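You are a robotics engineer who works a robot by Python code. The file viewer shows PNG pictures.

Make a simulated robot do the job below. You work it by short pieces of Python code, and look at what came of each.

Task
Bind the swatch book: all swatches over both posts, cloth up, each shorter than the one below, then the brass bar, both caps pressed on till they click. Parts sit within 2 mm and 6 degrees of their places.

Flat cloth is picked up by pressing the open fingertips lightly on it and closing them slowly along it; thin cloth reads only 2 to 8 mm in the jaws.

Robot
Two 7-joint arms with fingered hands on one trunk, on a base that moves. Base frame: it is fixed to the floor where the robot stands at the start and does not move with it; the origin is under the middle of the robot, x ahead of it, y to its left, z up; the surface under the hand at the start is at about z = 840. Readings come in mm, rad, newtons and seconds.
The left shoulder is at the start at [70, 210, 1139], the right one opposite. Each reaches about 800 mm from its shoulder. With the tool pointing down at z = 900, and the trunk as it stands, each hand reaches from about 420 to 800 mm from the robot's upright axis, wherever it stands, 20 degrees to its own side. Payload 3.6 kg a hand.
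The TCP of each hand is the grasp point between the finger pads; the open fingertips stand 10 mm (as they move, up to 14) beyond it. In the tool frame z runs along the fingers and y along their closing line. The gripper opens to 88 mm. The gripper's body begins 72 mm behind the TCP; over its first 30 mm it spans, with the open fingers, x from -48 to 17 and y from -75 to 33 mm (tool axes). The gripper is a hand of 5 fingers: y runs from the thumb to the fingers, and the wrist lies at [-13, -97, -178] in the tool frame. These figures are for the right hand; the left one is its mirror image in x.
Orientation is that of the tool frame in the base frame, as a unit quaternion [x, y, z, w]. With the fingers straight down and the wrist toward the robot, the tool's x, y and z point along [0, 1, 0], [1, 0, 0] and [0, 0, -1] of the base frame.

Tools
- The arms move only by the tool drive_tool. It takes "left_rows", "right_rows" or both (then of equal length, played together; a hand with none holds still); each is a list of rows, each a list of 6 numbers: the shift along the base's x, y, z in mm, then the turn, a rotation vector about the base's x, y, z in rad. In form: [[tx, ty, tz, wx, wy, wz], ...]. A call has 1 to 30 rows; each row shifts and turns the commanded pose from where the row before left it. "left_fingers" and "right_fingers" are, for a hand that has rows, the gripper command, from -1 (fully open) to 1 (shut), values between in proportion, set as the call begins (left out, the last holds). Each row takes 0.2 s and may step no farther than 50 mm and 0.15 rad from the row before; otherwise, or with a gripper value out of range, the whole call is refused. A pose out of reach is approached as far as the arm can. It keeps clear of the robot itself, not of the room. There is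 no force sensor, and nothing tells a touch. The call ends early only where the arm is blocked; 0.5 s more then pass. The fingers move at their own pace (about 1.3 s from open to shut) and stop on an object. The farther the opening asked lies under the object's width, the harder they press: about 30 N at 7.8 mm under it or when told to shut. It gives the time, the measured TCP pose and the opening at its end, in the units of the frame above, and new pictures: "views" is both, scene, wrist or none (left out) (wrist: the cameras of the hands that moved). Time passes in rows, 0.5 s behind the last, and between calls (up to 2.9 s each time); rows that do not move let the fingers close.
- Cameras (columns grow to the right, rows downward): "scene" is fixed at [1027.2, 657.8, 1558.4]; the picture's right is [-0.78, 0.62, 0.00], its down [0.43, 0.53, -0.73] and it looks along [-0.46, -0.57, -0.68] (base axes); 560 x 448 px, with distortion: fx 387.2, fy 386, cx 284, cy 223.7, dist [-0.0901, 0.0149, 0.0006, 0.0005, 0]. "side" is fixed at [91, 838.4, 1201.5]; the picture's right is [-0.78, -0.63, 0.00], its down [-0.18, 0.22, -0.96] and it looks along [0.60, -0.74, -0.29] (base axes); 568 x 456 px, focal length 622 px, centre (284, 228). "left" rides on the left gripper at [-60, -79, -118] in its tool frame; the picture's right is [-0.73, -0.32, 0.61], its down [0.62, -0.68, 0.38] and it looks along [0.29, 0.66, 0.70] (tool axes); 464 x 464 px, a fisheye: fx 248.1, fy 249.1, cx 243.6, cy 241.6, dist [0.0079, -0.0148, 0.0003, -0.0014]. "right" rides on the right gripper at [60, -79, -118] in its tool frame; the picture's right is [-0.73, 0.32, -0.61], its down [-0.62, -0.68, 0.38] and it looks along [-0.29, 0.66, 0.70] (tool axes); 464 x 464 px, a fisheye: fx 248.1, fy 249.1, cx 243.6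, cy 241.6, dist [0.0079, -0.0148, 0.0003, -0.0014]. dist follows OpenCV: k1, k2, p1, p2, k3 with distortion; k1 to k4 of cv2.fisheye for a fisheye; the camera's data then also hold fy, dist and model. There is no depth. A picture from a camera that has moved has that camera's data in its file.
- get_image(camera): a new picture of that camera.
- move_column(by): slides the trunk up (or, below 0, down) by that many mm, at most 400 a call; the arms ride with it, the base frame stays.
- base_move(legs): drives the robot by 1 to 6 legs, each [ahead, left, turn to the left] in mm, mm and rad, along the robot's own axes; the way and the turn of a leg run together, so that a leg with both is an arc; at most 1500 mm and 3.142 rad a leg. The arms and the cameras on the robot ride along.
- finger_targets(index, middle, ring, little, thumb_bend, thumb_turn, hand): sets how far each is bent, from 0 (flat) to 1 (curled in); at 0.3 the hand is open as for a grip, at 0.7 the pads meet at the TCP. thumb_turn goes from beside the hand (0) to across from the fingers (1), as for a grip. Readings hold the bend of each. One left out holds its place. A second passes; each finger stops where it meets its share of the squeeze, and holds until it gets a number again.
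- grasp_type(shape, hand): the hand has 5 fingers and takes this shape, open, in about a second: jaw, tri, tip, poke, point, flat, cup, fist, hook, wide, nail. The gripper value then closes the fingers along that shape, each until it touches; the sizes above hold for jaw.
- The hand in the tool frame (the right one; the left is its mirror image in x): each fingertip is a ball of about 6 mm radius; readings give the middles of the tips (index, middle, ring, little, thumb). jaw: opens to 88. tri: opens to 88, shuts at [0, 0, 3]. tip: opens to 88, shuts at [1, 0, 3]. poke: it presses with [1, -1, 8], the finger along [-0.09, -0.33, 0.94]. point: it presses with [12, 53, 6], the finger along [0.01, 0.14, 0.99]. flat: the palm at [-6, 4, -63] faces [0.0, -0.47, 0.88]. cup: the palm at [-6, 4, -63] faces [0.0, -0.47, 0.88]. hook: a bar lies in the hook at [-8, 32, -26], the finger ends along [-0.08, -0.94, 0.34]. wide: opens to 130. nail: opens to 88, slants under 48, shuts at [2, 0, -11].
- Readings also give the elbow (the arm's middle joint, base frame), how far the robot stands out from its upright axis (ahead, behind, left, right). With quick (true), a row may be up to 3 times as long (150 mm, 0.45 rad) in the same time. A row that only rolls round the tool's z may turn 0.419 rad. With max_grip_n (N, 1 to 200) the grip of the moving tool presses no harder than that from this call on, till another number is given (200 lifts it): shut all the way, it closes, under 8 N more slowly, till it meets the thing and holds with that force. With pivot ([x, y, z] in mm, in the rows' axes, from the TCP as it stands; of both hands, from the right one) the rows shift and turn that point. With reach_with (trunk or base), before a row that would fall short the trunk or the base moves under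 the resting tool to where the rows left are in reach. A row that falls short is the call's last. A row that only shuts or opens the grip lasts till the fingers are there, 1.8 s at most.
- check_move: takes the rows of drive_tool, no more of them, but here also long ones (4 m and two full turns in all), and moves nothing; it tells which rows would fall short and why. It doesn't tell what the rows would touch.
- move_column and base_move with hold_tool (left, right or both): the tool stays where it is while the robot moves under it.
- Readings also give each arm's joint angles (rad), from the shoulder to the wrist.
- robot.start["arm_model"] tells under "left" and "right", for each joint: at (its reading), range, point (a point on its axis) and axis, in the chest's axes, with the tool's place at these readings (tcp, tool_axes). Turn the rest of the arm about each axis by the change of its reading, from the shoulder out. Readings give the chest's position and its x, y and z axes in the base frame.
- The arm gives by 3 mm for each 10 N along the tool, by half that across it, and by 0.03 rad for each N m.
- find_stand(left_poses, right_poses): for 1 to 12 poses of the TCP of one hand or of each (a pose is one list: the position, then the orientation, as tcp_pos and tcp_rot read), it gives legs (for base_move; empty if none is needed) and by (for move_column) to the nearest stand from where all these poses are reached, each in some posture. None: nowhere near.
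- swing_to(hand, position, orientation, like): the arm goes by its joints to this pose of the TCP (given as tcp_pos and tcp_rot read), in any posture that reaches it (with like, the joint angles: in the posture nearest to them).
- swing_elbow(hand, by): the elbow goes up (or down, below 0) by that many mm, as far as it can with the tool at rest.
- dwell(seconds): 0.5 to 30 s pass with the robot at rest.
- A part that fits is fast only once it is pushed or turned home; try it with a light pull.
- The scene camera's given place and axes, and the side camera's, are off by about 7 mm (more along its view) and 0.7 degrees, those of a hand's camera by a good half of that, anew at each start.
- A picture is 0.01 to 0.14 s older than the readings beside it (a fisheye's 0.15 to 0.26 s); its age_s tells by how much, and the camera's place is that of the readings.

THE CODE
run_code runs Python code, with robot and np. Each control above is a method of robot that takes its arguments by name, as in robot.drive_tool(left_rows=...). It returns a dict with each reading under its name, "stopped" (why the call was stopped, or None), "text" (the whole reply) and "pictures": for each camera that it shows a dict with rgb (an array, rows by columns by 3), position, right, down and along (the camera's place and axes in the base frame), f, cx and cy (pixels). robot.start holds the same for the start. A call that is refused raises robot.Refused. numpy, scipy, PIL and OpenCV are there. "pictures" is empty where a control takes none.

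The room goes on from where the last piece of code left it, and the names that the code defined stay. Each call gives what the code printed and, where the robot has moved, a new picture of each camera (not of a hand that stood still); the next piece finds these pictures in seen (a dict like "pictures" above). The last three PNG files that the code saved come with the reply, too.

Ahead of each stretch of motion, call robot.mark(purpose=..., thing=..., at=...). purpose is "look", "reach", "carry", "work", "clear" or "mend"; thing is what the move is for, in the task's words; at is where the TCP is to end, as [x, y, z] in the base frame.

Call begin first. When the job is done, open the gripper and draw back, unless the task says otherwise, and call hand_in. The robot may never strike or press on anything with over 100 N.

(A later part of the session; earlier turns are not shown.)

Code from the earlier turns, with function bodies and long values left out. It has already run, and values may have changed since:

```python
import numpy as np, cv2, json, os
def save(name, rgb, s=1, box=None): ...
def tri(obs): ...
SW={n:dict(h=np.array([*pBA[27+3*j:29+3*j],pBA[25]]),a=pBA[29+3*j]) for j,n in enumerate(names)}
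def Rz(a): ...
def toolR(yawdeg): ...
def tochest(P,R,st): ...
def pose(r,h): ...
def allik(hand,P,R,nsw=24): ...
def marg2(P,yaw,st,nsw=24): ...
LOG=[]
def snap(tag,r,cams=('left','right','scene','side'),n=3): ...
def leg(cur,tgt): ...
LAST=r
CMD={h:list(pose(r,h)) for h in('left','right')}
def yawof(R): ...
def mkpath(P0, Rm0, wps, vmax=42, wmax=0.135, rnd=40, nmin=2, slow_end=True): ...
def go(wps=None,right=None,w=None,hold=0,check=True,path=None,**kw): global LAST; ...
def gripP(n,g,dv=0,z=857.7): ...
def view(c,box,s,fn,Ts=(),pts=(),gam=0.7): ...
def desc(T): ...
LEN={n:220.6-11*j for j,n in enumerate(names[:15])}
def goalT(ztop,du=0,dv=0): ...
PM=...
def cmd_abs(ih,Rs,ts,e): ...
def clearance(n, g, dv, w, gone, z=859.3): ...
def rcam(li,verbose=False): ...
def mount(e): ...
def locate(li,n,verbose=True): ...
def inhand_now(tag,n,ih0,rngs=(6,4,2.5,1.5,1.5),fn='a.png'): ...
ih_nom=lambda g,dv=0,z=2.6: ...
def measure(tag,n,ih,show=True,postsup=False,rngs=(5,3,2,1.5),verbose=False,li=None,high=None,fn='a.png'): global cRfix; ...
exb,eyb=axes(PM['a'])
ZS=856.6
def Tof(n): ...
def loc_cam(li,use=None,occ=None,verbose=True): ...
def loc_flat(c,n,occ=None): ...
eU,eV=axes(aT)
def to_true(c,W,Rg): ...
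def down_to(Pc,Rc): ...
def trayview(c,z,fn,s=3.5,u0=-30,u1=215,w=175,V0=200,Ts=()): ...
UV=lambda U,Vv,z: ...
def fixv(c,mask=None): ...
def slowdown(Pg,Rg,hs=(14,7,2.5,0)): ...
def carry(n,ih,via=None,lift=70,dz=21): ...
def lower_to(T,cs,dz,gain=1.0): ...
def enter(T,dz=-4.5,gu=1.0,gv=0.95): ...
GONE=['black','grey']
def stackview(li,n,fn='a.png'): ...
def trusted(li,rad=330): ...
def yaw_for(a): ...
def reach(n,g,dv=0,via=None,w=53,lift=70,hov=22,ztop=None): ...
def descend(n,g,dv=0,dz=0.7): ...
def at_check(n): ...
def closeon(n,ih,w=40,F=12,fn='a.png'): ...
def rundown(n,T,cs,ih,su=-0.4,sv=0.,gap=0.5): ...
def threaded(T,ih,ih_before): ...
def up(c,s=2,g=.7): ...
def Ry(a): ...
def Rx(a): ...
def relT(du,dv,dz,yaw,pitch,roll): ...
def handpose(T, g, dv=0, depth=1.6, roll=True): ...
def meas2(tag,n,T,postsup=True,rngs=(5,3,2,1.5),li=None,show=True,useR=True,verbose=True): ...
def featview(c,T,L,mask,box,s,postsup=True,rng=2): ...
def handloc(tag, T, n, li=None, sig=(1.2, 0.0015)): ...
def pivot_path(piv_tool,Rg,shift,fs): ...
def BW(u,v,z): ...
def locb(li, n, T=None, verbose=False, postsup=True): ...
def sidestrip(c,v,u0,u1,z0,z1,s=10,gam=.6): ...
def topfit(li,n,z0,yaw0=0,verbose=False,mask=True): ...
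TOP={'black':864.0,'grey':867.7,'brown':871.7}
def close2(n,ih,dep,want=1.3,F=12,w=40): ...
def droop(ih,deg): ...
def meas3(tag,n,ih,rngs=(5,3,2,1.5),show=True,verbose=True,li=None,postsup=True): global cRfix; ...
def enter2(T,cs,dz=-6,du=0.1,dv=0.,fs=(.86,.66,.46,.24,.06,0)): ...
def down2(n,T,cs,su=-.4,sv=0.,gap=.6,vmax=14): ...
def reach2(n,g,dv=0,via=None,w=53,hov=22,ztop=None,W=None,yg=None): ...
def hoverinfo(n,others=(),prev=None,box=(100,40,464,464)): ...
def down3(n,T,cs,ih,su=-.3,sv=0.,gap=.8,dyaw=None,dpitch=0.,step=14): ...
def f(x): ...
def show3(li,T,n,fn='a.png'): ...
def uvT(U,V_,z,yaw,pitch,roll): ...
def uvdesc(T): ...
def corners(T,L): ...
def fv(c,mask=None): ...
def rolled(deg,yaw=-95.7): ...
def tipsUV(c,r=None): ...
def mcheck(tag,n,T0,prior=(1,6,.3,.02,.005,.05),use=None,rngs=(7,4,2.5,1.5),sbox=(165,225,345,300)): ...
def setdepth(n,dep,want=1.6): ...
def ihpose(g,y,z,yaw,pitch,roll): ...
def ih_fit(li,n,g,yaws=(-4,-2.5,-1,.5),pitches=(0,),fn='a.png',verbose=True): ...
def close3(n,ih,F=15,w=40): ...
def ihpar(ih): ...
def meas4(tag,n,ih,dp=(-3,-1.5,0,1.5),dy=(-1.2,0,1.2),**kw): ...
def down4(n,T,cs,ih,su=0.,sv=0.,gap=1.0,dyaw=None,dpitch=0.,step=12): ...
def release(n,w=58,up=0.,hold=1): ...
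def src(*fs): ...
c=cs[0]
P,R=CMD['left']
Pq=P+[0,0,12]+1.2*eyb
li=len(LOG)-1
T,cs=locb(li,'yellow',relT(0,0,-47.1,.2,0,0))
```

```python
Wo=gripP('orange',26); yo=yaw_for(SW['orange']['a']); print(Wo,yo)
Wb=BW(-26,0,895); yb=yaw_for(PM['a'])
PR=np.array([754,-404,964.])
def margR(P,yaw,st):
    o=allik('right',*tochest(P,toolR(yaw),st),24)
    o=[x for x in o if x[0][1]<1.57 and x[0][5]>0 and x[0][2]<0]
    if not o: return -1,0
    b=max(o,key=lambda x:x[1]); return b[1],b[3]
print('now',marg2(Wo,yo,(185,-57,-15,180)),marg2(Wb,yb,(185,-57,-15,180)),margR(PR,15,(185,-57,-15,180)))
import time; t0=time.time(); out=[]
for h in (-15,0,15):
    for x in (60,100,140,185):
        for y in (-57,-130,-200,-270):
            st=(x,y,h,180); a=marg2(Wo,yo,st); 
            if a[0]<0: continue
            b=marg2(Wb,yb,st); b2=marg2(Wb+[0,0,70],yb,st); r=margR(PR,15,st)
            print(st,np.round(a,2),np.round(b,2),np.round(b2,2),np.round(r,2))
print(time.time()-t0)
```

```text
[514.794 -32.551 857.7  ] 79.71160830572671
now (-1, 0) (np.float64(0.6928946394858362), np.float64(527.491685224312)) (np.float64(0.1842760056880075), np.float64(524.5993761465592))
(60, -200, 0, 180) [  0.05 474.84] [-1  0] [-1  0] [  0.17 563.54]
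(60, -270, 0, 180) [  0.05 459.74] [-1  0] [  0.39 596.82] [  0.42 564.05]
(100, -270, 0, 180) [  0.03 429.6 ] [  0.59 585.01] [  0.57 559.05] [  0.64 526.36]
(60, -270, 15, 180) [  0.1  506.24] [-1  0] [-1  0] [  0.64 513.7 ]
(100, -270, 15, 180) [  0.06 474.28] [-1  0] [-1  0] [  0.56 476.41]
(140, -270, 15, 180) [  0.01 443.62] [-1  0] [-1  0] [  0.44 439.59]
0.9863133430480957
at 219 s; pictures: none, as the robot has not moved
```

```python
CUR=np.array([185.,-56.9,-0.263])
def vmap(P,R,st,dz=0):
    M=Rz(CUR[2]-np.radians(st[2])); return np.r_[CUR[:2],0]+M@(P-np.array([st[0],st[1],dz])),M@R
def vcheck(hand,wps,st,dz=0,full=False):
    P,R=CMD[hand]; y=yawof(R); rows=[]
    for W,yaw in wps:
        p,_=vmap(np.array(W,float),np.eye(3),st,dz); yv=yaw+np.degrees(CUR[2])-st[2]
        rows.append([*(p-P),0,0,np.radians(yv-y)]); P=p; y=yv
    t=robot.check_move(**{hand+'_rows':[[float(v) for v in r] for r in rows]})['text']
    return t if full else t[:170].replace('\n',' | ')
up=np.array([0,0,1.])
wps=[(BW(-118,0,980),yb),([600,-130,985],0),(Wo+75*up,yo),(Wo,yo),(Wo+70*up,yo),([620,-140,985],0),(Wb+90*up,yb),(Wb,yb)]
for st in [(185,-57,-15),(185,-157,-15),(140,-157,-15),(100,-157,-15),(140,-200,-15),(100,-200,-15),(60,-200,-15),(140,-250,-15),(80,-250,-15),(100,-200,0),(140,-200,0),(100,-150,0),(185,-200,0),(100,-150,-30),(100,-57,-30),(100,-57,-45)]:
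    print(st,vcheck('left',wps,st),np.round(margR(PR,15,(*st,180)),2))
```

```text
(185, -57, -15) left hand would fall short: row 3, 4, 5, 6 (row 3: joint 6, 7 at its end (1 is at the shoulder); short by 80.0 mm and 0.803 rad; another posture of the arm reaches the la [  0.18 524.6 ]
(185, -157, -15) left hand would fall short: row 3, 4, 5, 6, 7 (row 3: joint 3, 6, 7 at its end (1 is at the shoulder); short by 89.0 mm and 0.89 rad; another posture of the arm reaches t [  0.53 502.45]
(140, -157, -15) left hand would fall short: row 3, 4, 5, 6, 7 (row 3: joint 6, 7 at its end (1 is at the shoulder); short by 64.0 mm and 0.628 rad; another posture of the arm reaches the [  0.26 544.4 ]
(100, -157, -15) left hand would fall short: row 3, 4, 5, 6 (row 3: joint 6, 7 at its end (1 is at the shoulder); short by 42.0 mm and 0.419 rad; another posture of the arm reaches the la [  0.14 582.07]
(140, -200, -15) left hand would fall short: row 3, 4, 5, 6, 7 (row 3: joint 3, 6 at its end (1 is at the shoulder); short by 79.0 mm and 0.768 rad; another posture of the arm reaches the [  0.4  541.05]
(100, -200, -15) left hand would fall short: row 3, 4, 5, 6 (row 3: joint 3, 6, 7 at its end (1 is at the shoulder); short by 36.0 mm and 0.349 rad; another posture of the arm reaches the [  0.08 578.94]
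(60, -200, -15) left hand would fall short: row 3, 4, 5 (row 3: joint 6, 7 at its end (1 is at the shoulder); short by 12.0 mm and 0.14 rad; another posture of the arm reaches the last p [-1  0]
(140, -250, -15) left hand would fall short: row 3, 4, 5, 6 (row 3: joint 3, 6 at its end (1 is at the shoulder); short by 92.0 mm and 0.908 rad; another posture of the arm reaches the la [  0.54 541.45]
(80, -250, -15) left hand would fall short: row 3, 4, 5 (row 3: joint 3, 6, 7 at its end (1 is at the shoulder); short by 12.0 mm and 0.14 rad; another posture of the arm reaches the las [  0.05 598.35]
(100, -200, 0) left hand would fall short: row 3, 4, 5 (row 3: joint 6, 7 at its end (1 is at the shoulder); short by 10.0 mm and 0.105 rad; another posture of the arm reaches the last  [  0.49 525.81]
(140, -200, 0) left hand would fall short: row 3, 4, 5, 6 (row 3: joint 6, 7 at its end (1 is at the shoulder); short by 33.0 mm and 0.332 rad; another posture of the arm reaches the la [  0.58 488.45]
(100, -150, 0) left hand would fall short: row 3, 4, 5, 8 (row 3: joint 6, 7 at its end (1 is at the shoulder); short by 14.0 mm and 0.14 rad; the last pose is in reach with the trunk m [  0.33 531.11]
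(185, -200, 0) left hand would fall short: row 3, 4, 5, 6 (row 3: joint 6, 7 at its end (1 is at the shoulder); short by 60.0 mm and 0.593 rad; another posture of the arm reaches the la [  0.52 446.96]
(100, -150, -30) left hand would fall short: row 3, 4, 5, 6 (row 3: joint 3, 6 at its end (1 is at the shoulder); short by 102.0 mm and 1.012 rad; another posture of the arm reaches the l [-1  0]
(100, -57, -30) left hand would fall short: row 3, 4, 5, 6 (row 3: joint 6, 7 at its end (1 is at the shoulder); short by 64.0 mm and 0.628 rad; another posture of the arm reaches the la [-1  0]
(100, -57, -45) left hand would fall short: row 3, 4, 5, 6 (row 3: joint 3, 6 at its end (1 is at the shoulder); short by 125.0 mm and 1.239 rad; another posture of the arm reaches the l [-1  0]
at 219 s; pictures: scene, side
```

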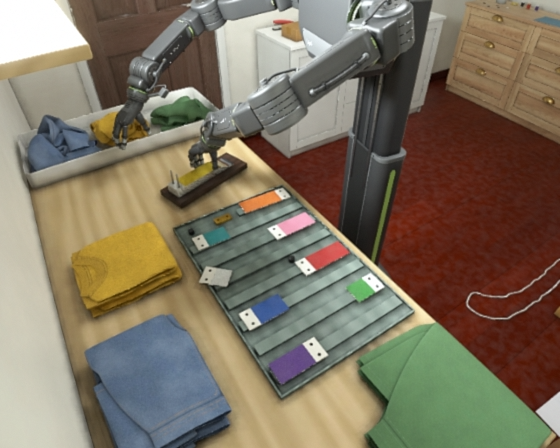

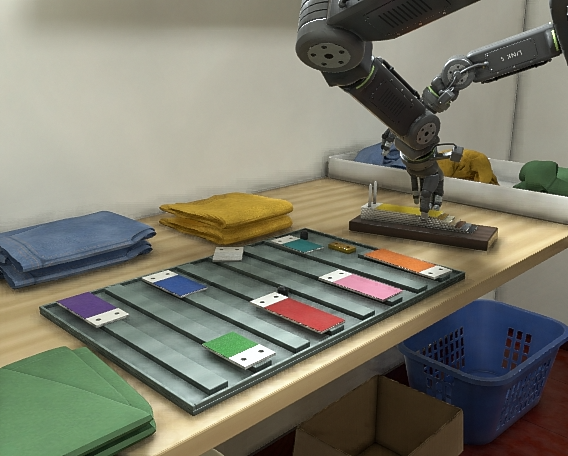

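```python
wps=[(BW(-118,0,980),yb),([560,-130,985],-10),(Wo+75*up,yo+7),(Wo,yo+7)]
for h in (0,10,20,30):
    for x,y in [(120,-57),(80,-57),(40,-57),(0,-57),(120,-120),(80,-120),(40,-120),(120,-180),(80,-180),(40,-180)]:
        st=(x,y,h); r=margR(PR,15,(*st,180))
        if r[0]<0: continue
        w2=[(BW(-118,0,980)-[60,0,0],yb)]+wps[1:]
        print(st,vcheck('left',w2,st)[:130],np.round(r,2))
```

```text
(120, -57, 0) left hand would fall short: row 3, 4 (row 3: joint 6, 7 at its end (1 is at the shoulder); short by 24.0 mm and 0.332 rad; another [  0.19 535.19]
(80, -57, 0) every row is in reach | left fingertips at the last pose, as now bent (base frame): [[626.0, -120.0, 855.0], [612.0, -116.0, 856.0 [  0.3 570.9]
(120, -120, 0) left hand would fall short: row 3, 4 (row 3: joint 6, 7 at its end (1 is at the shoulder); short by 28.0 mm and 0.384 rad; another [  0.31 518.15]
(80, -120, 0) left hand would fall short: row 3, 4 (row 3: joint 6, 7 at its end (1 is at the shoulder); short by 10.0 mm and 0.14 rad; another  [  0.22 554.96]
(40, -120, 0) every row is in reach | left fingertips at the last pose, as now bent (base frame): [[681.0, -69.0, 855.0], [667.0, -66.0, 856.0], [  0.29 592.18]
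(120, -180, 0) left hand would fall short: row 3, 4 (row 3: joint 6, 7 at its end (1 is at the shoulder); short by 27.0 mm and 0.384 rad; another [  0.55 508.69]
(80, -180, 0) left hand would fall short: row 3, 4 (row 3: joint 6, 7 at its end (1 is at the shoulder); short by 7.0 mm and 0.105 rad; another  [  0.29 546.14]
(40, -180, 0) every row is in reach | left fingertips at the last pose, as now bent (base frame): [[696.0, -11.0, 855.0], [683.0, -8.0, 856.0],  [  0.14 583.92]
(120, -57, 10) left hand would fall short: row 3, 4 (row 3: joint 2, 6, 7 at its end (1 is at the shoulder); short by 3.0 mm and 0.035 rad; anoth [  0.05 509.34]
(80, -57, 10) every row is in reach | left fingertips at the last pose, as now bent (base frame): [[608.0, -195.0, 855.0], [596.0, -190.0, 856.0 [  0.24 544.14]
(40, -57, 10) left hand would fall short: row 3, 4 (row 3: joint 2, 6 at its end (1 is at the shoulder); short by 6.0 mm and 0.122 rad; no clear [  0.37 579.61]
(120, -120, 10) left hand would fall short: row 3, 4 (row 3: joint 2, 3, 7 at its end (1 is at the shoulder); short by 5.0 mm and 0.052 rad; anoth [  0.41 489.5 ]
(80, -120, 10) every row is in reach | left fingertips at the last pose, as now bent (base frame): [[635.0, -138.0, 855.0], [622.0, -133.0, 856.0 [  0.17 525.62]
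(40, -120, 10) every row is in reach | left fingertips at the last pose, as now bent (base frame): [[671.0, -155.0, 855.0], [659.0, -149.0, 856.0 [  0.16 562.26]
(120, -180, 10) left hand would fall short: row 3, 4 (row 3: joint 6, 7 at its end (1 is at the shoulder); short by 9.0 mm and 0.122 rad; another  [  0.57 477.62]
(80, -180, 10) every row is in reach | left fingertips at the last pose, as now bent (base frame): [[661.0, -84.0, 855.0], [648.0, -78.0, 856.0], [  0.46 514.57]
(40, -180, 10) every row is in reach | left fingertips at the last pose, as now bent (base frame): [[697.0, -101.0, 855.0], [684.0, -95.0, 856.0] [  0.16 551.94]
(120, -57, 20) left hand would fall short: row 1, 3, 4 (row 1: the arm would meet the robot's body; short by 16.0 mm and 0.035 rad; no clear post [  0.01 490.27]
(80, -57, 20) left hand would fall short: row 1, 2, 3, 4 (row 1: joint 2 at its end (1 is at the shoulder); short by 37.0 mm and 0.07 rad; no cl [  0.05 523.86]
(40, -57, 20) left hand would fall short: row 1, 2, 3, 4 (row 1: joint 2 at its end (1 is at the shoulder); short by 65.0 mm and 0.14 rad; no cl [  0.3 558.3]
(0, -57, 20) left hand would fall short: row 1, 2, 3, 4 (row 1: the arm would meet the robot's body; short by 93.0 mm and 0.175 rad; no clear p [  0.47 593.44]
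(120, -120, 20) every row is in reach | left fingertips at the last pose, as now bent (base frame): [[582.0, -192.0, 855.0], [570.0, -184.0, 856.0 [  0.48 466.83]
(80, -120, 20) left hand would fall short: row 4 (row 4: the arm would meet the robot's body; short by 13.0 mm and 0.0 rad; the last pose is in r [  0.24 502.  ]
(40, -120, 20) left hand would fall short: row 1, 3, 4 (row 1: joint 2 at its end (1 is at the shoulder); short by 11.0 mm and 0.035 rad; no clea [  0.01 537.84]
(120, -180, 20) every row is in reach | left fingertips at the last pose, as now bent (base frame): [[616.0, -143.0, 855.0], [605.0, -135.0, 856.0 [  0.58 451.61]
(80, -180, 20) every row is in reach | left fingertips at the last pose, as now bent (base frame): [[649.0, -166.0, 855.0], [637.0, -158.0, 856.0 [  0.58 487.87]
(40, -180, 20) every row is in reach | left fingertips at the last pose, as now bent (base frame): [[682.0, -189.0, 855.0], [670.0, -181.0, 856.0 [  0.32 524.68]
(40, -57, 30) left hand would fall short: row 1, 2, 3, 4 (row 1: the arm would meet the robot's body; short by 131.0 mm and 0.262 rad; no clear  [  0.35 544.63]
(0, -57, 30) left hand would fall short: row 1, 2, 3, 4 (row 1: the arm would meet the robot's body; short by 157.0 mm and 0.314 rad; no clear  [  0.54 578.64]
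(80, -120, 30) left hand would fall short: row 1, 2, 3, 4 (row 1: the arm would meet the robot's body; short by 49.0 mm and 0.122 rad; no clear p [  0.24 485.69]
(80, -180, 30) left hand would fall short: row 4 (row 4: joint 2, 6 at its end (1 is at the shoulder); short by 77.0 mm and 0.017 rad; the last p [  0.63 467.74]
(40, -180, 30) left hand would fall short: row 1, 2, 3, 4 (row 1: joint 2 at its end (1 is at the shoulder); short by 34.0 mm and 0.105 rad; no c [  0.38 503.78]
at 219 s; pictures: scene, side
```

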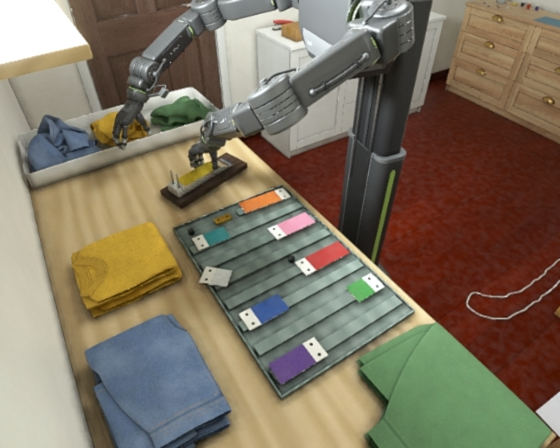

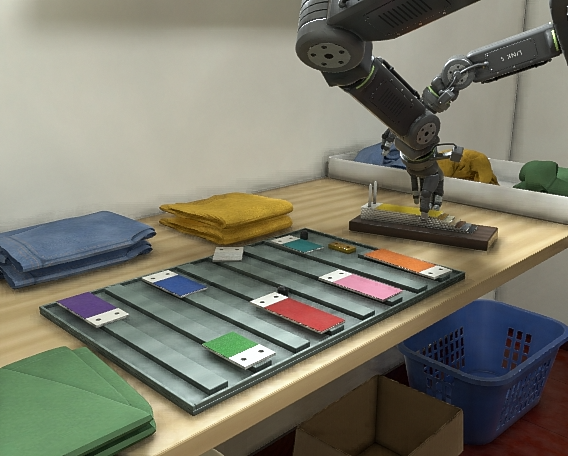

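```python
stA=(80,-75,4)
print(vcheck('left',[([545,-110,975],-15),(Wo+75*up,yo+5),(Wo,yo+5)],stA)[:120],margR(PR,15,(*stA,180)))
robot.mark(purpose='reach',thing='orange swatch',at=[float(v) for v in Wo])
P,R=CMD['left']
path=[(P,R)]+mkpath(P,R,[(P+[0,0,45],yb),(P+[-8,8,90],yb+35)],vmax=40)
go(path=path,w=60)
r=robot.base_move(legs=[leg(CUR,stA)],hold_tool='right'); LAST=r
print(r['text'][:1500])
```

```text
every row is in reach | left fingertips at the last pose, as now bent (base frame): [[627.0, -134.0, 855.0], [614.0, -12 (np.float64(0.21267791435842476), np.float64(554.0172892626996))
t=221.8 left pos [ 600.2 -231.3  976.9] cmd [ 601.2  -230.84  976.7 ] yaw -44.46/-44.46 zaxis [0. 0.] w 61.6 stopped None
t: 223.4
left_tcp_pos: [589.8, -208.5, 976.9]
left_tcp_rot: [0.91, 0.414, 0.0, 0.0]
left_gripper_width: 61.6
left_shape: jaw
left_bend: [0.43, 0.43, 0.43, 0.43, 0.42, 0.99]
left_fingertips: [[-4.3, 35.9, 3.4], [9.0, 36.1, 2.7], [22.2, 35.9, 0.4], [36.4, 37.3, -10.8], [0.5, -37.2, 2.9]]
left_joint angles: [1.246, 0.342, -1.775, 1.894, 0.538, -1.147, 1.311]
left_elbow: [566.6, 148.3, 1222.3]
right_tcp_pos: [752.9, -405.6, 964.6]
right_tcp_rot: [0.608, 0.794, 0.001, -0.001]
right_gripper_width: 87.6
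right_shape: jaw
right_bend: [0.3, 0.3, 0.3, 0.3, 0.3, 0.97]
right_fingertips: [[4.8, 48.6, 2.2], [-8.6, 50.4, 3.8], [-23.4, 50.1, 0.4], [-36.0, 48.1, -15.9], [0.1, -50.2, 0.9]]
right_joint angles: [1.438, 0.67, -1.969, 1.201, -1.58, 0.442, -3.012]
right_elbow: [404.2, -495.6, 1274.6]
trunk travel left (down, up): [-859.0, 81.0]
robot x, y, heading: [160.3, -58.8, -0.208]
stands out: [712.0, 267.0, 345.0, 454.0]
chest position: [169.4, -61.5, 1324.0]
chest axes: [[0.9788, -0.2048, -0.003], [0.2048, 0.9788, 0.0008], [0.0027, -0.0014, 1.0]]
cut short: leg 1
at 223 s; pictures: scene, left, side
```

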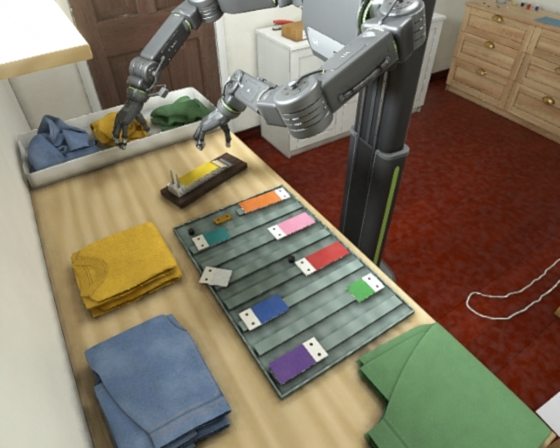

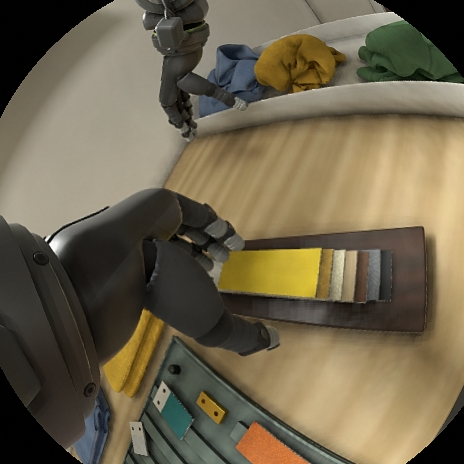

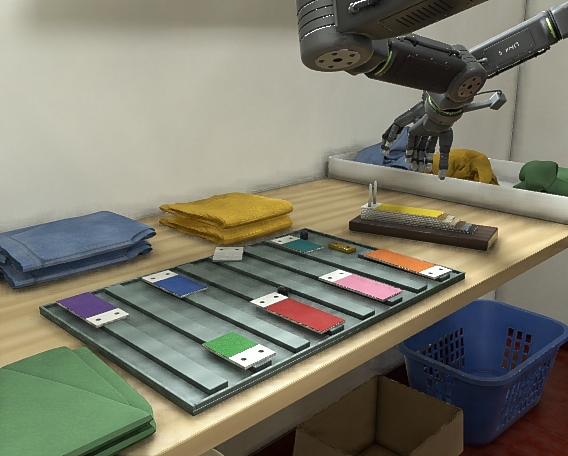

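```python
CUR=np.array(LAST['robot x, y, heading']); STB=CUR.copy()
r=robot.base_move(legs=[leg(CUR,stA)]); LAST=r
CUR=np.array(LAST['robot x, y, heading'])
print({k:v for k,v in LAST.items() if k in('stopped','left_tcp_pos','right_tcp_pos','robot x, y, heading','left_joint angles','chest position')}); print(r['text'][-100:])
for h in ('left','right'): CMD[h]=list(pose(LAST,h)); print(yawof(CMD[h][1]))
snap('stA',LAST)
```

```text
{'stopped': None, 'left_tcp_pos': [538.4, -100.6, 976.1], 'left_joint angles': [1.246, 0.342, -1.775, 1.888, 0.539, -1.145, 1.307], 'right_tcp_pos': [749.2, -244.2, 961.9], 'robot x, y, heading': [86.8, -73.5, 0.077], 'chest position': [91.8, -76.4, 1322.5]}
.4, 1322.5]
chest axes: [[0.997, 0.0771, -0.0055], [-0.0771, 0.997, 0.0006], [0.0055, -0.0002, 1.0]]
-24.749976810459597
31.43491351341484
at 225 s; pictures: scene, right, left, side
```

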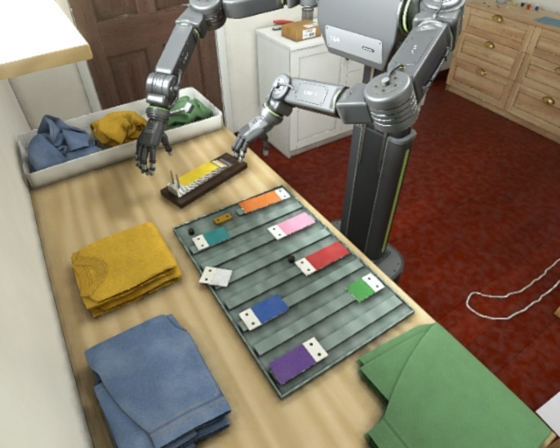

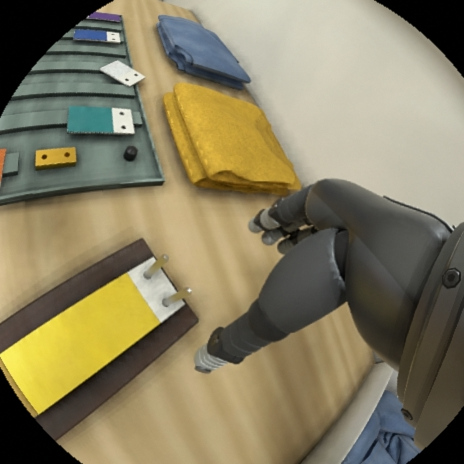

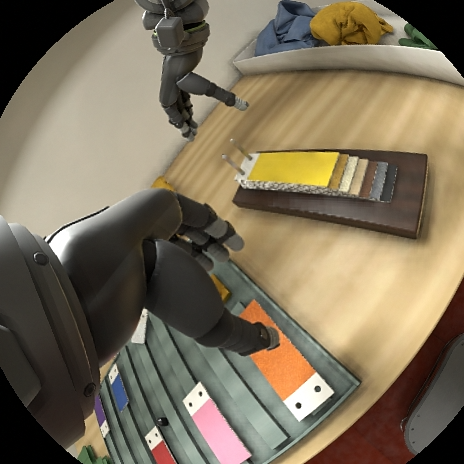

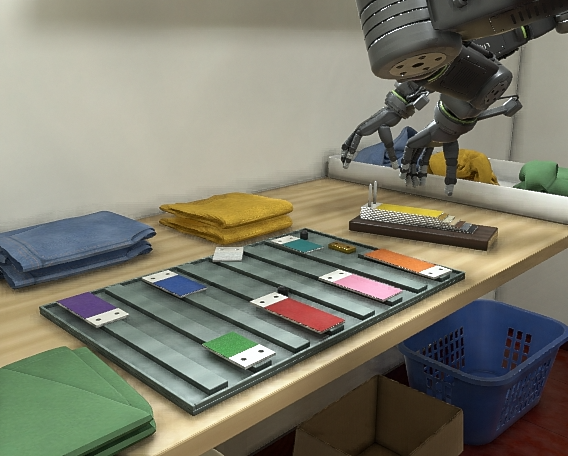

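```python
li=len(LOG)-1
c=loc_cam(li,use=['orange','pink','red']); T,e=loc_flat(c,'orange'); print(desc(T),e.round(2),uvdesc(T),corners(T,LEN['orange']))
pts=[UV(U,Vv,z) for U in (480,520,560,600) for Vv,z in ((-20,845.3),(-30,845.3),(-40,845.3),(72.7,853.3))]
view(c,(200,270,380,450),8,'a.png',[(T,LEN['orange'])],pts)
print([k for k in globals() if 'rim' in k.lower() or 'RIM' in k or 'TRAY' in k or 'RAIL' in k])
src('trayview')
```

```text
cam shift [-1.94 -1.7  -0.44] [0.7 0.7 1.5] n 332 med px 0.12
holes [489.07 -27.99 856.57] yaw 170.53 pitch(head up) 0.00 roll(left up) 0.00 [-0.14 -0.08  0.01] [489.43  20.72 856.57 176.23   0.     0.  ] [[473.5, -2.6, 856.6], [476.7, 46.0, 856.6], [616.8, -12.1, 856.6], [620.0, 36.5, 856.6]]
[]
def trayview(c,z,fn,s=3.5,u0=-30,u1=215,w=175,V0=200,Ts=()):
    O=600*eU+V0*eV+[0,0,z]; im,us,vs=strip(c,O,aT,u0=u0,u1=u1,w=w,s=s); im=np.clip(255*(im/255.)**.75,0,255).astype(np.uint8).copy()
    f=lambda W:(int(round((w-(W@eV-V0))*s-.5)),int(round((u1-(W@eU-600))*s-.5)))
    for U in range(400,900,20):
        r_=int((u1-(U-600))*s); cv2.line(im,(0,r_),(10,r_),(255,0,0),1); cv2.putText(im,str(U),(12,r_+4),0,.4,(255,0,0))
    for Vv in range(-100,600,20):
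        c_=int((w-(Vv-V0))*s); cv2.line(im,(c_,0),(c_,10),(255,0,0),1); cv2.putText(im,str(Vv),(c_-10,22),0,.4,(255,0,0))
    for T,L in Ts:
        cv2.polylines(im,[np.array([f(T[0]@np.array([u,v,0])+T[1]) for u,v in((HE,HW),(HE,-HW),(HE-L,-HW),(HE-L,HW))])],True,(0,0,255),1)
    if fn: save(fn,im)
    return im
at 225 s; pictures: a.png
```

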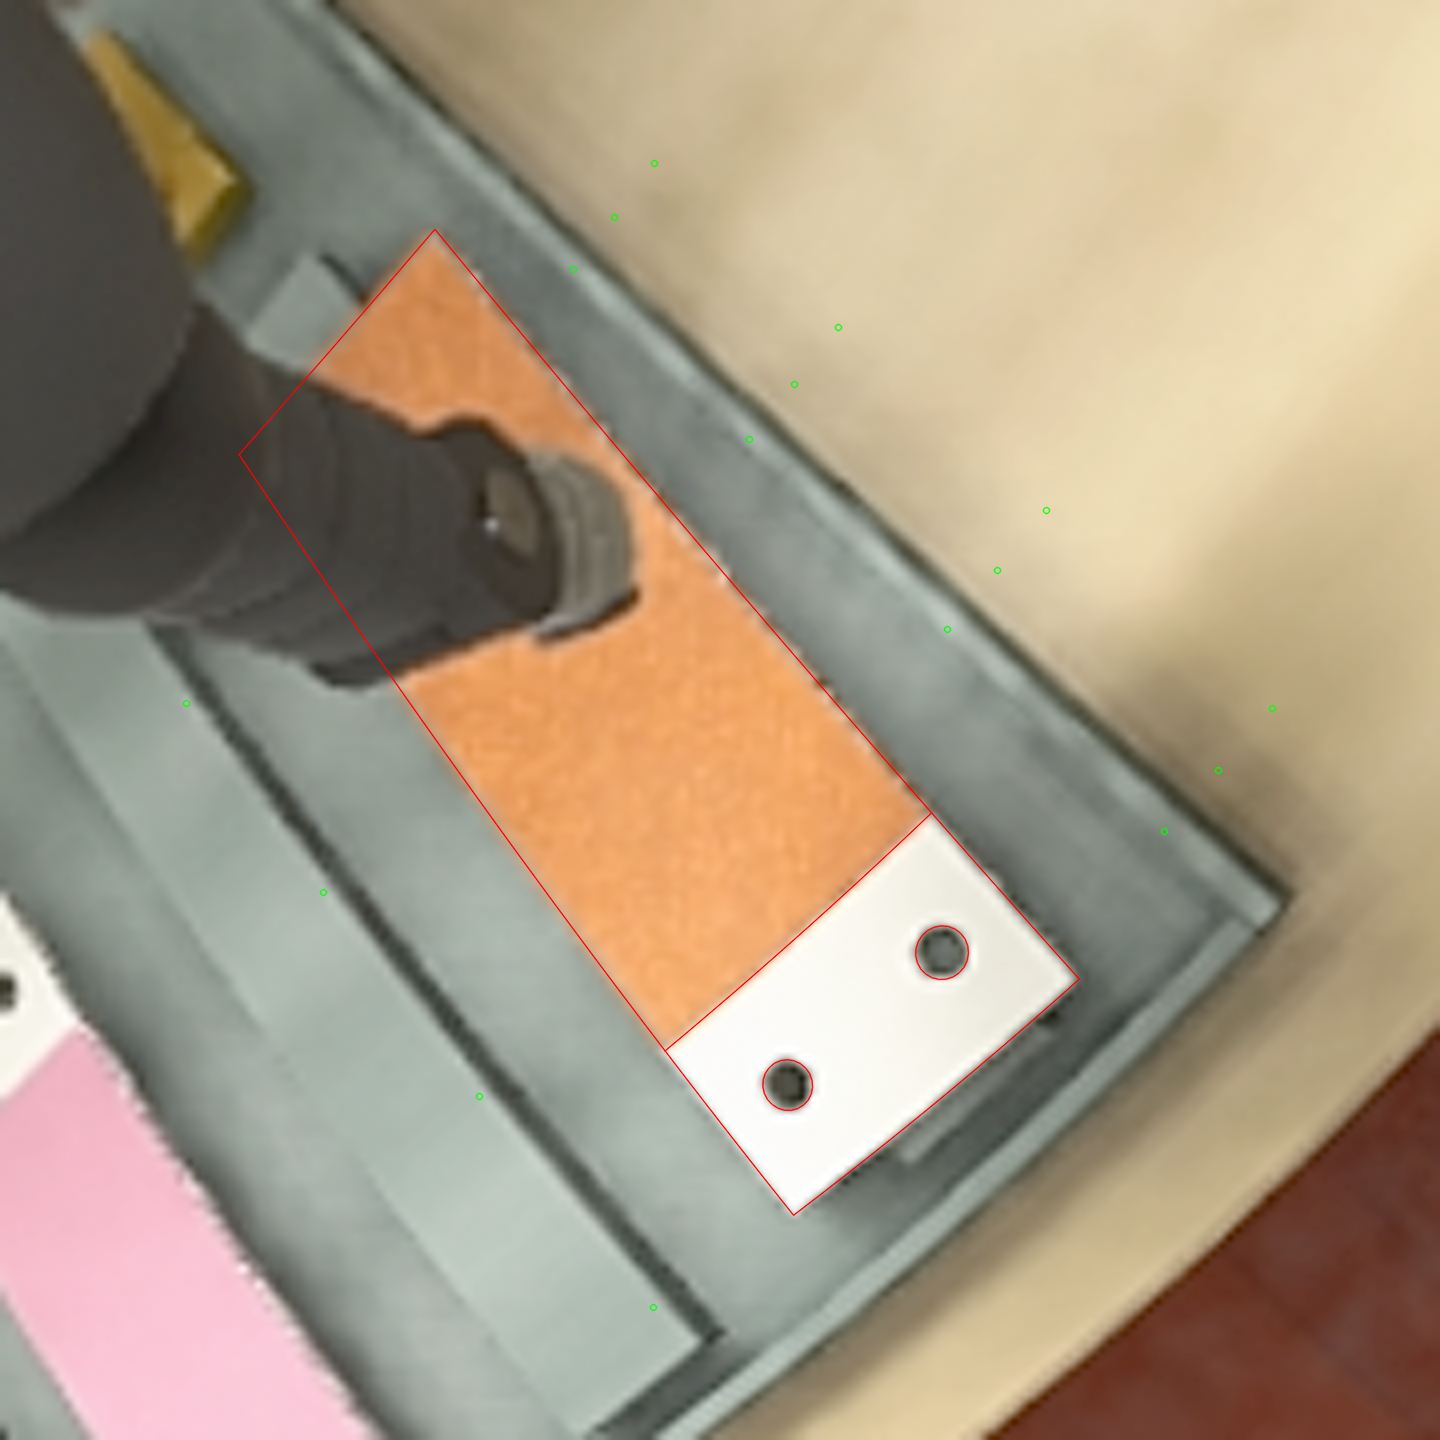

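```python
SW['orange']=dict(h=T[1],a=np.arctan2(T[0][1,0],T[0][0,0])); cA=c
n='orange'; W=gripP(n,26,0,ZS+.8); yg=yaw_for(SW[n]['a']); P,R=CMD['left']
path=mkpath(P,R,[(W+[0,0,75],yg-12),(W+[0,0,44],yg)],vmax=48,wmax=0.143,rnd=32)+slowdown(W+[0,0,22],toolR(yg))
print(len(path)); go(path=path,w=53)
c,T=hoverinfo(n,['pink'],box=(100,40,464,464)); print(LAST['left_joint angles'])
```

```text
19
t=229.9 left pos [513.3 -31.  880.4] cmd [514.72 -32.27 879.4 ] yaw 80.48/80.53 zaxis [-0.002  0.002] w 54.0 stopped None
  cam shift [ 0.24 -1.14  0.06] [ 2.3 -2.5  1.2] n 428 med px 0.18
orange holes [489.07 -27.98 856.57] yaw 170.65 pitch(head up) 0.00 roll(left up) 0.00 [0.   0.01 0.  ] track [-2.06 -0.69  1.07]
[1.466, -0.218, -2.403, 1.349, 1.51, -1.393, 2.978]
at 230 s; pictures: scene, left, side, a.png
```

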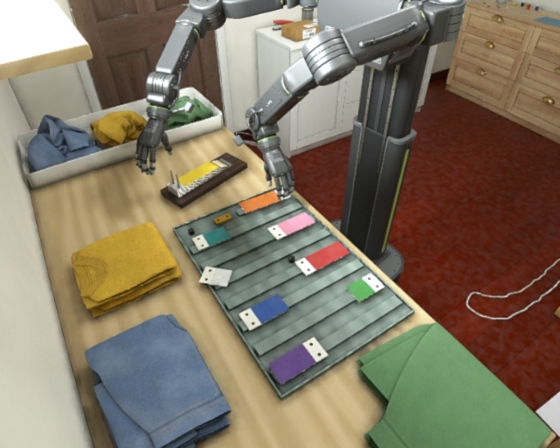

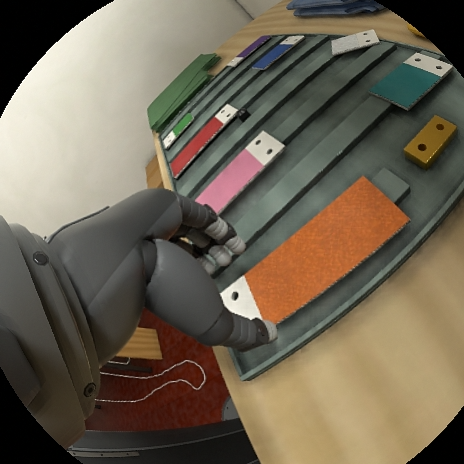

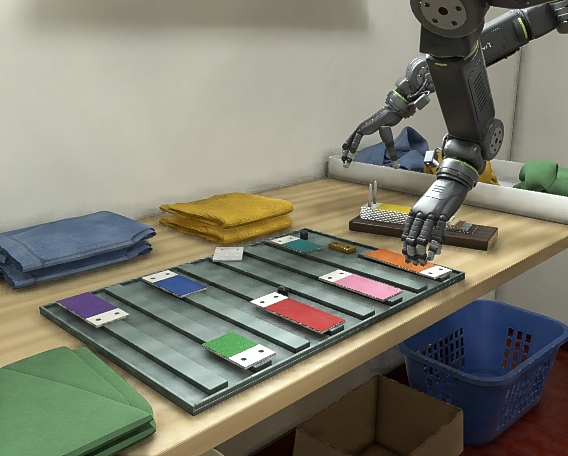

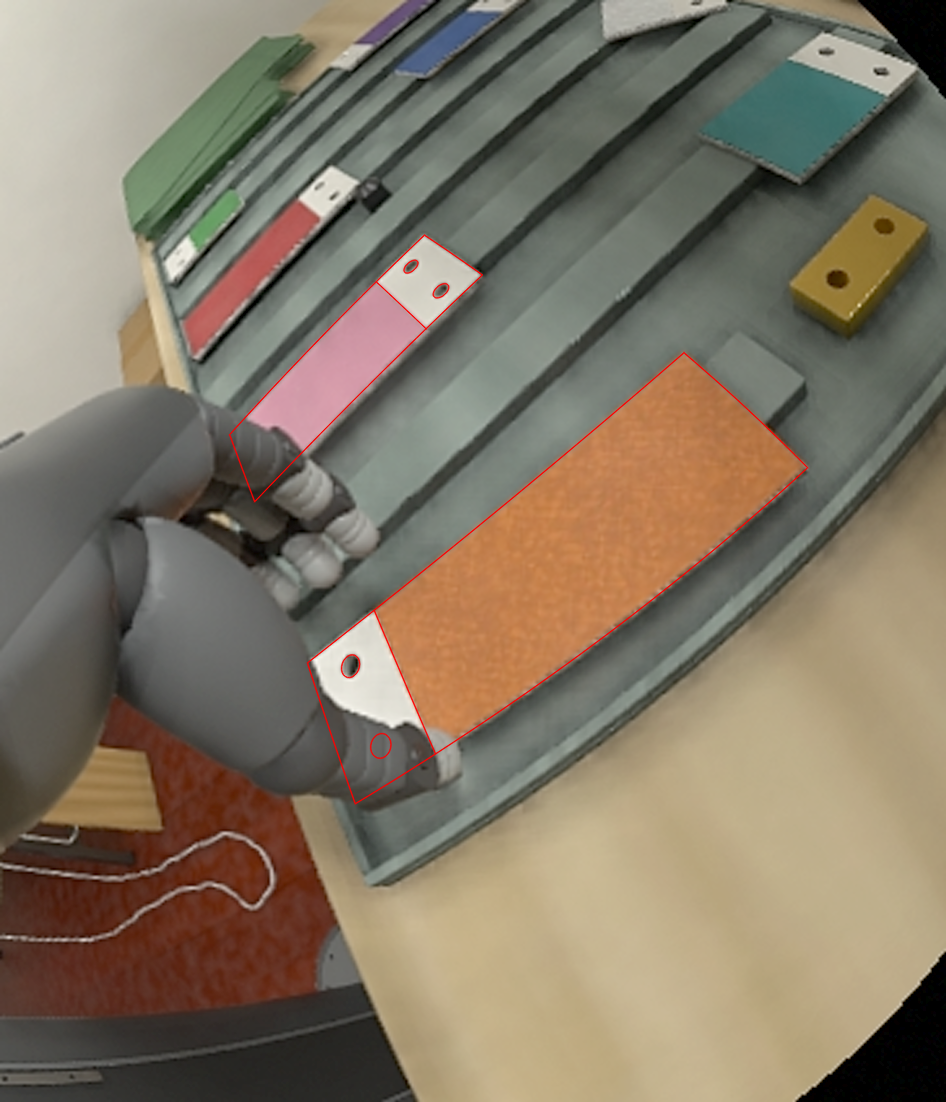

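```python
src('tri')
a=view(c,(230,340,290,400),14,None); b=view(cA,(325,350,385,410),14,None); save('a.png',np.concatenate([a,b],1))
print(c.pos@eU,c.pos@eV,c.pos[2],cA.pos@eU,cA.pos@eV,cA.pos[2])
print([m for m in dir(c) if not m.startswith('_')])
```

```text
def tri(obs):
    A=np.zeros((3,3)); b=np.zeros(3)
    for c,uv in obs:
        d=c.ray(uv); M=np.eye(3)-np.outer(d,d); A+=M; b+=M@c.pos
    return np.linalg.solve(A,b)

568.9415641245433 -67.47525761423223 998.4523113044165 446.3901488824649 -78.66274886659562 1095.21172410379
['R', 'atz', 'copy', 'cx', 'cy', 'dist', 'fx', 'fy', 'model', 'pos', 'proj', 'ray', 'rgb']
at 230 s; pictures: a.png
```

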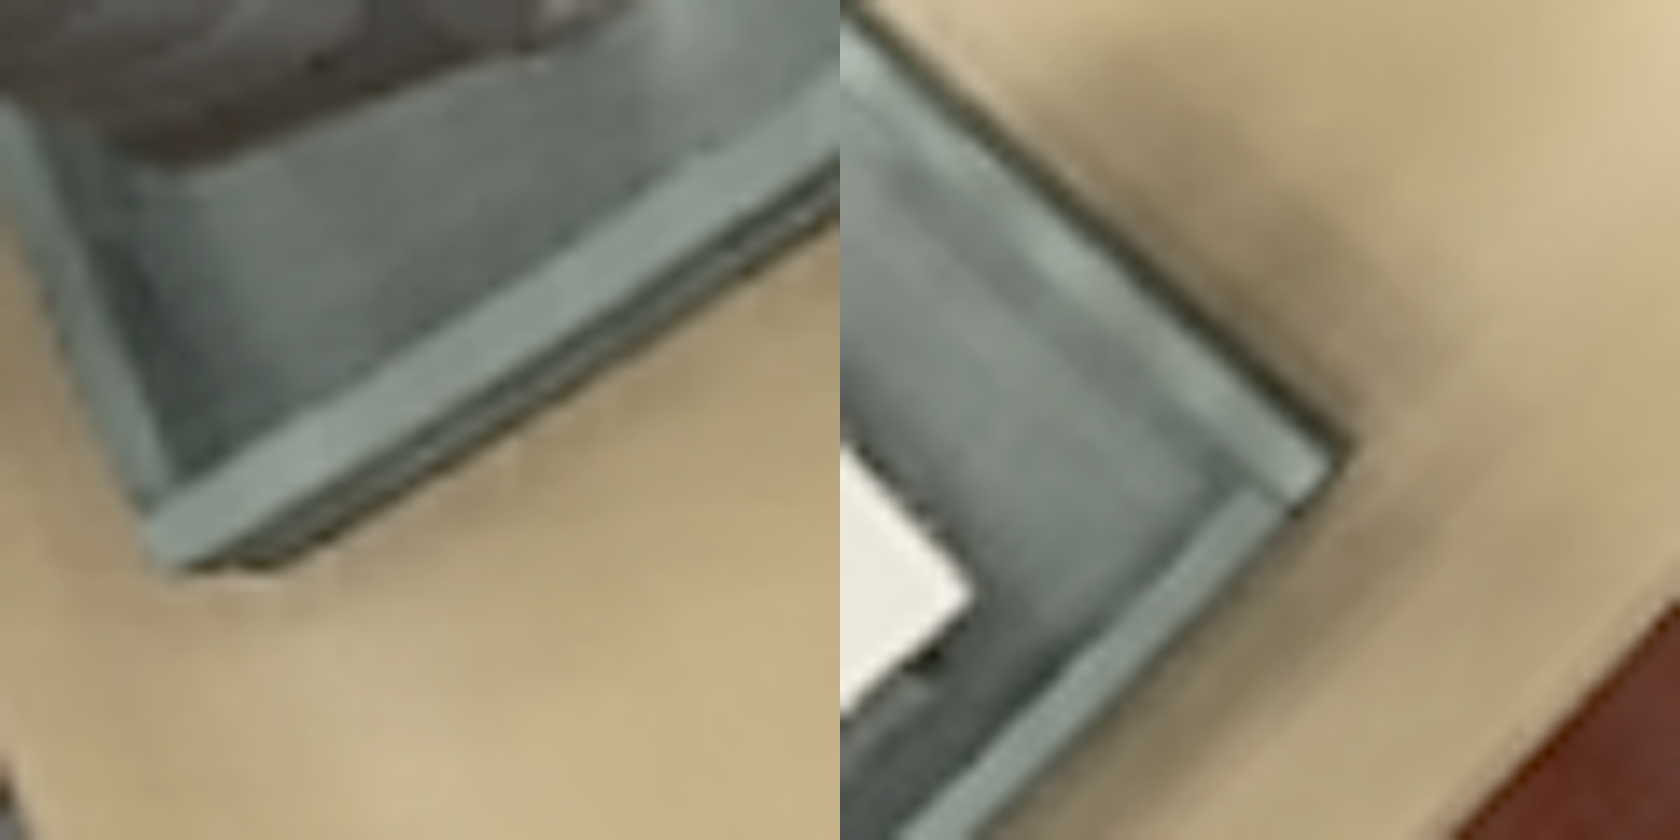

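```python
def zp(x,y,s,o): return np.array([(x+.5)/s-.5+o[0],(y+.5)/s-.5+o[1]])
for pa,pb in (((178,492),(1252-840,482)),((168,572),(1330-840,465))):
    W=tri([(c,zp(*pa,14,(230,340))),(cA,zp(*pb,14,(325,350)))]); print(np.round([W@eU,W@eV,W[2]],2))
Wg=gripP('orange',26); print(Wg@eU,Wg@eV)
for px_ in ((400,355),(700,150)):
    W=c.atz(zp(*px_,14,(230,340)),854); print(np.round([W@eU,W@eV,W[2]],2))
```

```text
[465.25 -19.7  850.23]
[462.03 -23.44 849.26]
515.3760206710881 19.014969742949212
[483.07 -21.19 854.  ]
[502.22 -20.85 854.  ]
at 230 s; pictures: none, as the robot has not moved
```

```python
IH,dep=descend('orange',26,0,2.0); print(LAST['left_joint angles'],LAST['left_fingertips'])
```

```text
cam shift [ 0.24 -1.14  0.06] [ 2.3 -2.5  1.2] n 428 med px 0.18
   orange holes [489.07 -27.98 856.57] yaw 170.65 pitch(head up) 0.00 roll(left up) 0.00 [0.004 0.006 0.002] track [-2.06 -0.69  1.07]
t=231.1 left pos [515.1 -30.1 859.1] cmd [516.79 -31.52 856.9 ] yaw 80.48/80.64 zaxis [-0.002  0.002] w 54.0 stopped None
  cam shift [ 1.11 -1.18 -0.16] [ 1.9 -3.4  0.6] n 384 med px 0.17
   at: depth 3.55 reading depth 2.53 inhand [27.91 -1.28  3.56] moved [-0.01  0.    0.  ]
[1.386, -0.213, -2.393, 1.265, 1.452, -1.403, 2.946] [[-5.0, 32.5, 3.8], [8.8, 32.6, 3.4], [23.6, 32.2, 0.2], [36.3, 34.8, -9.7], [-0.1, -33.2, 2.5]]
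at 231 s; pictures: scene, left, side, a.png
```

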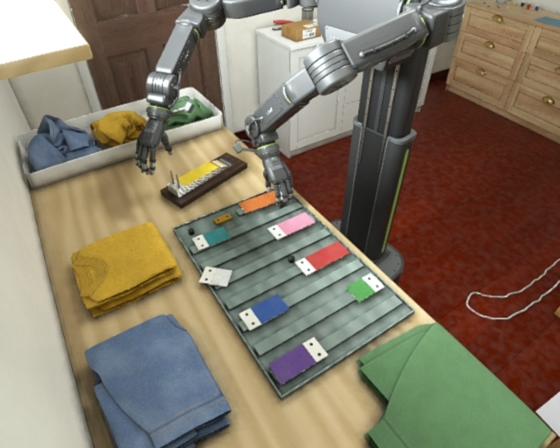

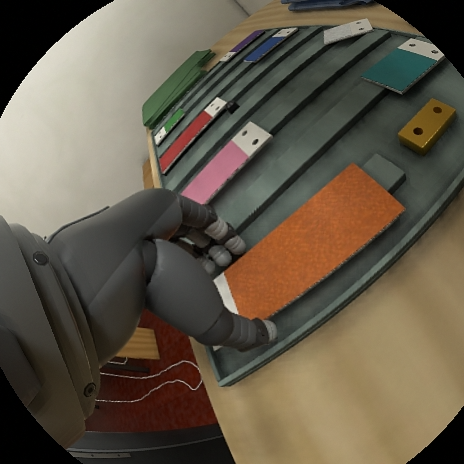

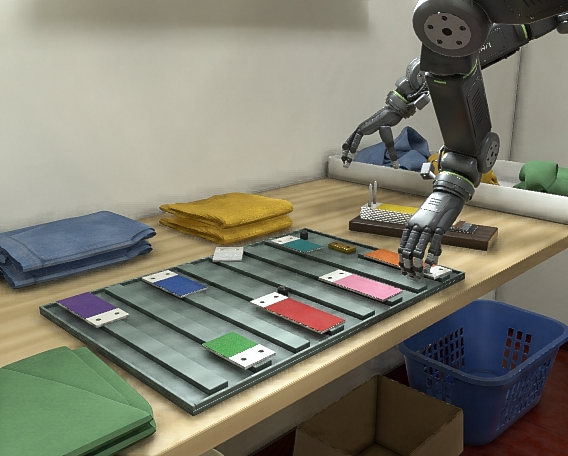

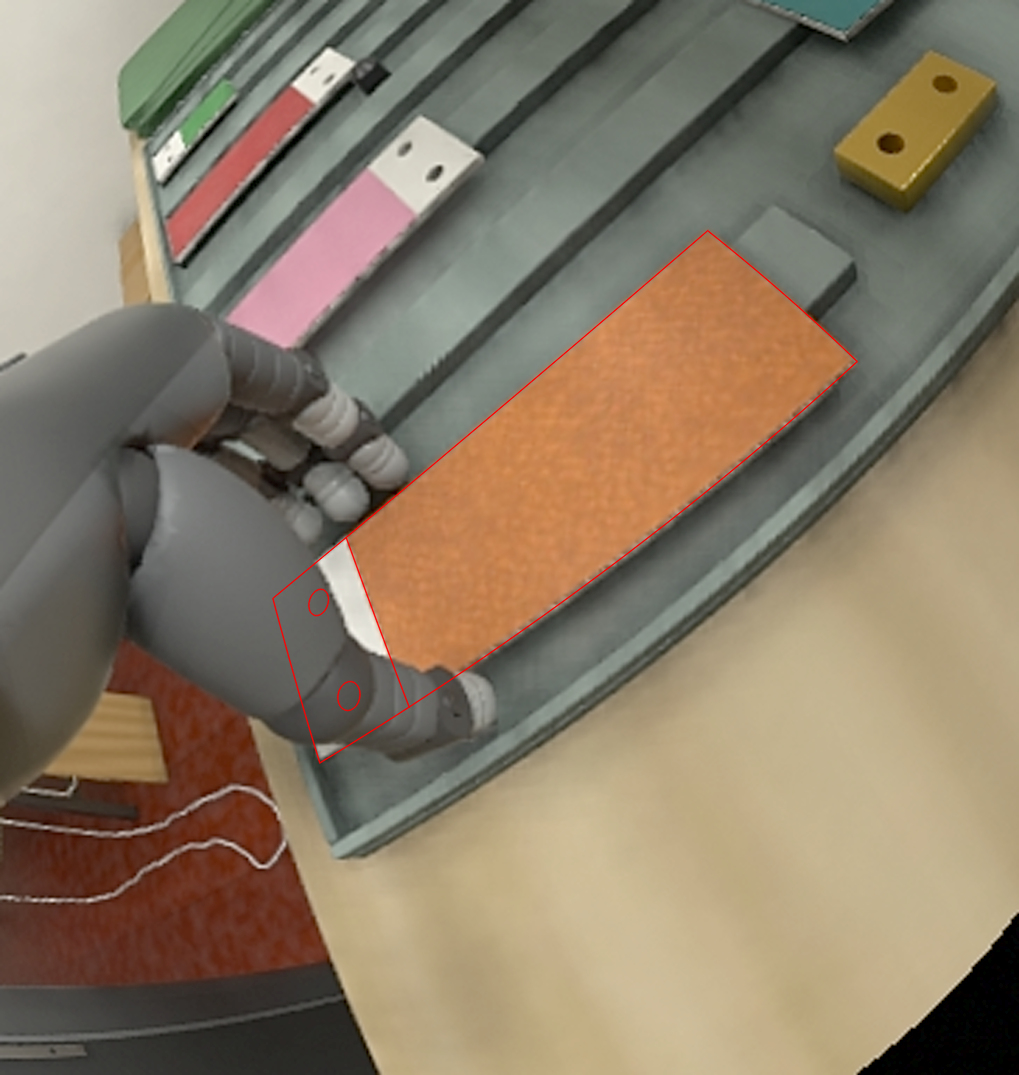

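```python
P,R=CMD['left']; go(path=[(P+[0,0,-2.1],R)]); IH,dep=at_check('orange')
```

```text
t=231.7 left pos [514.9 -28.6 857.1] cmd [516.79 -31.52 854.8 ] yaw 80.48/80.64 zaxis [-0.002  0.002] w 54.0 stopped None
  cam shift [ 1.26 -1.29 -0.91] [ 1.  -1.9  0.5] n 369 med px 0.15
   at: depth -0.07 reading depth 0.53 inhand [26.79 -1.64 -0.08] moved [-0.03 -0.09  0.  ]
at 232 s; pictures: scene, left, side, a.png
```

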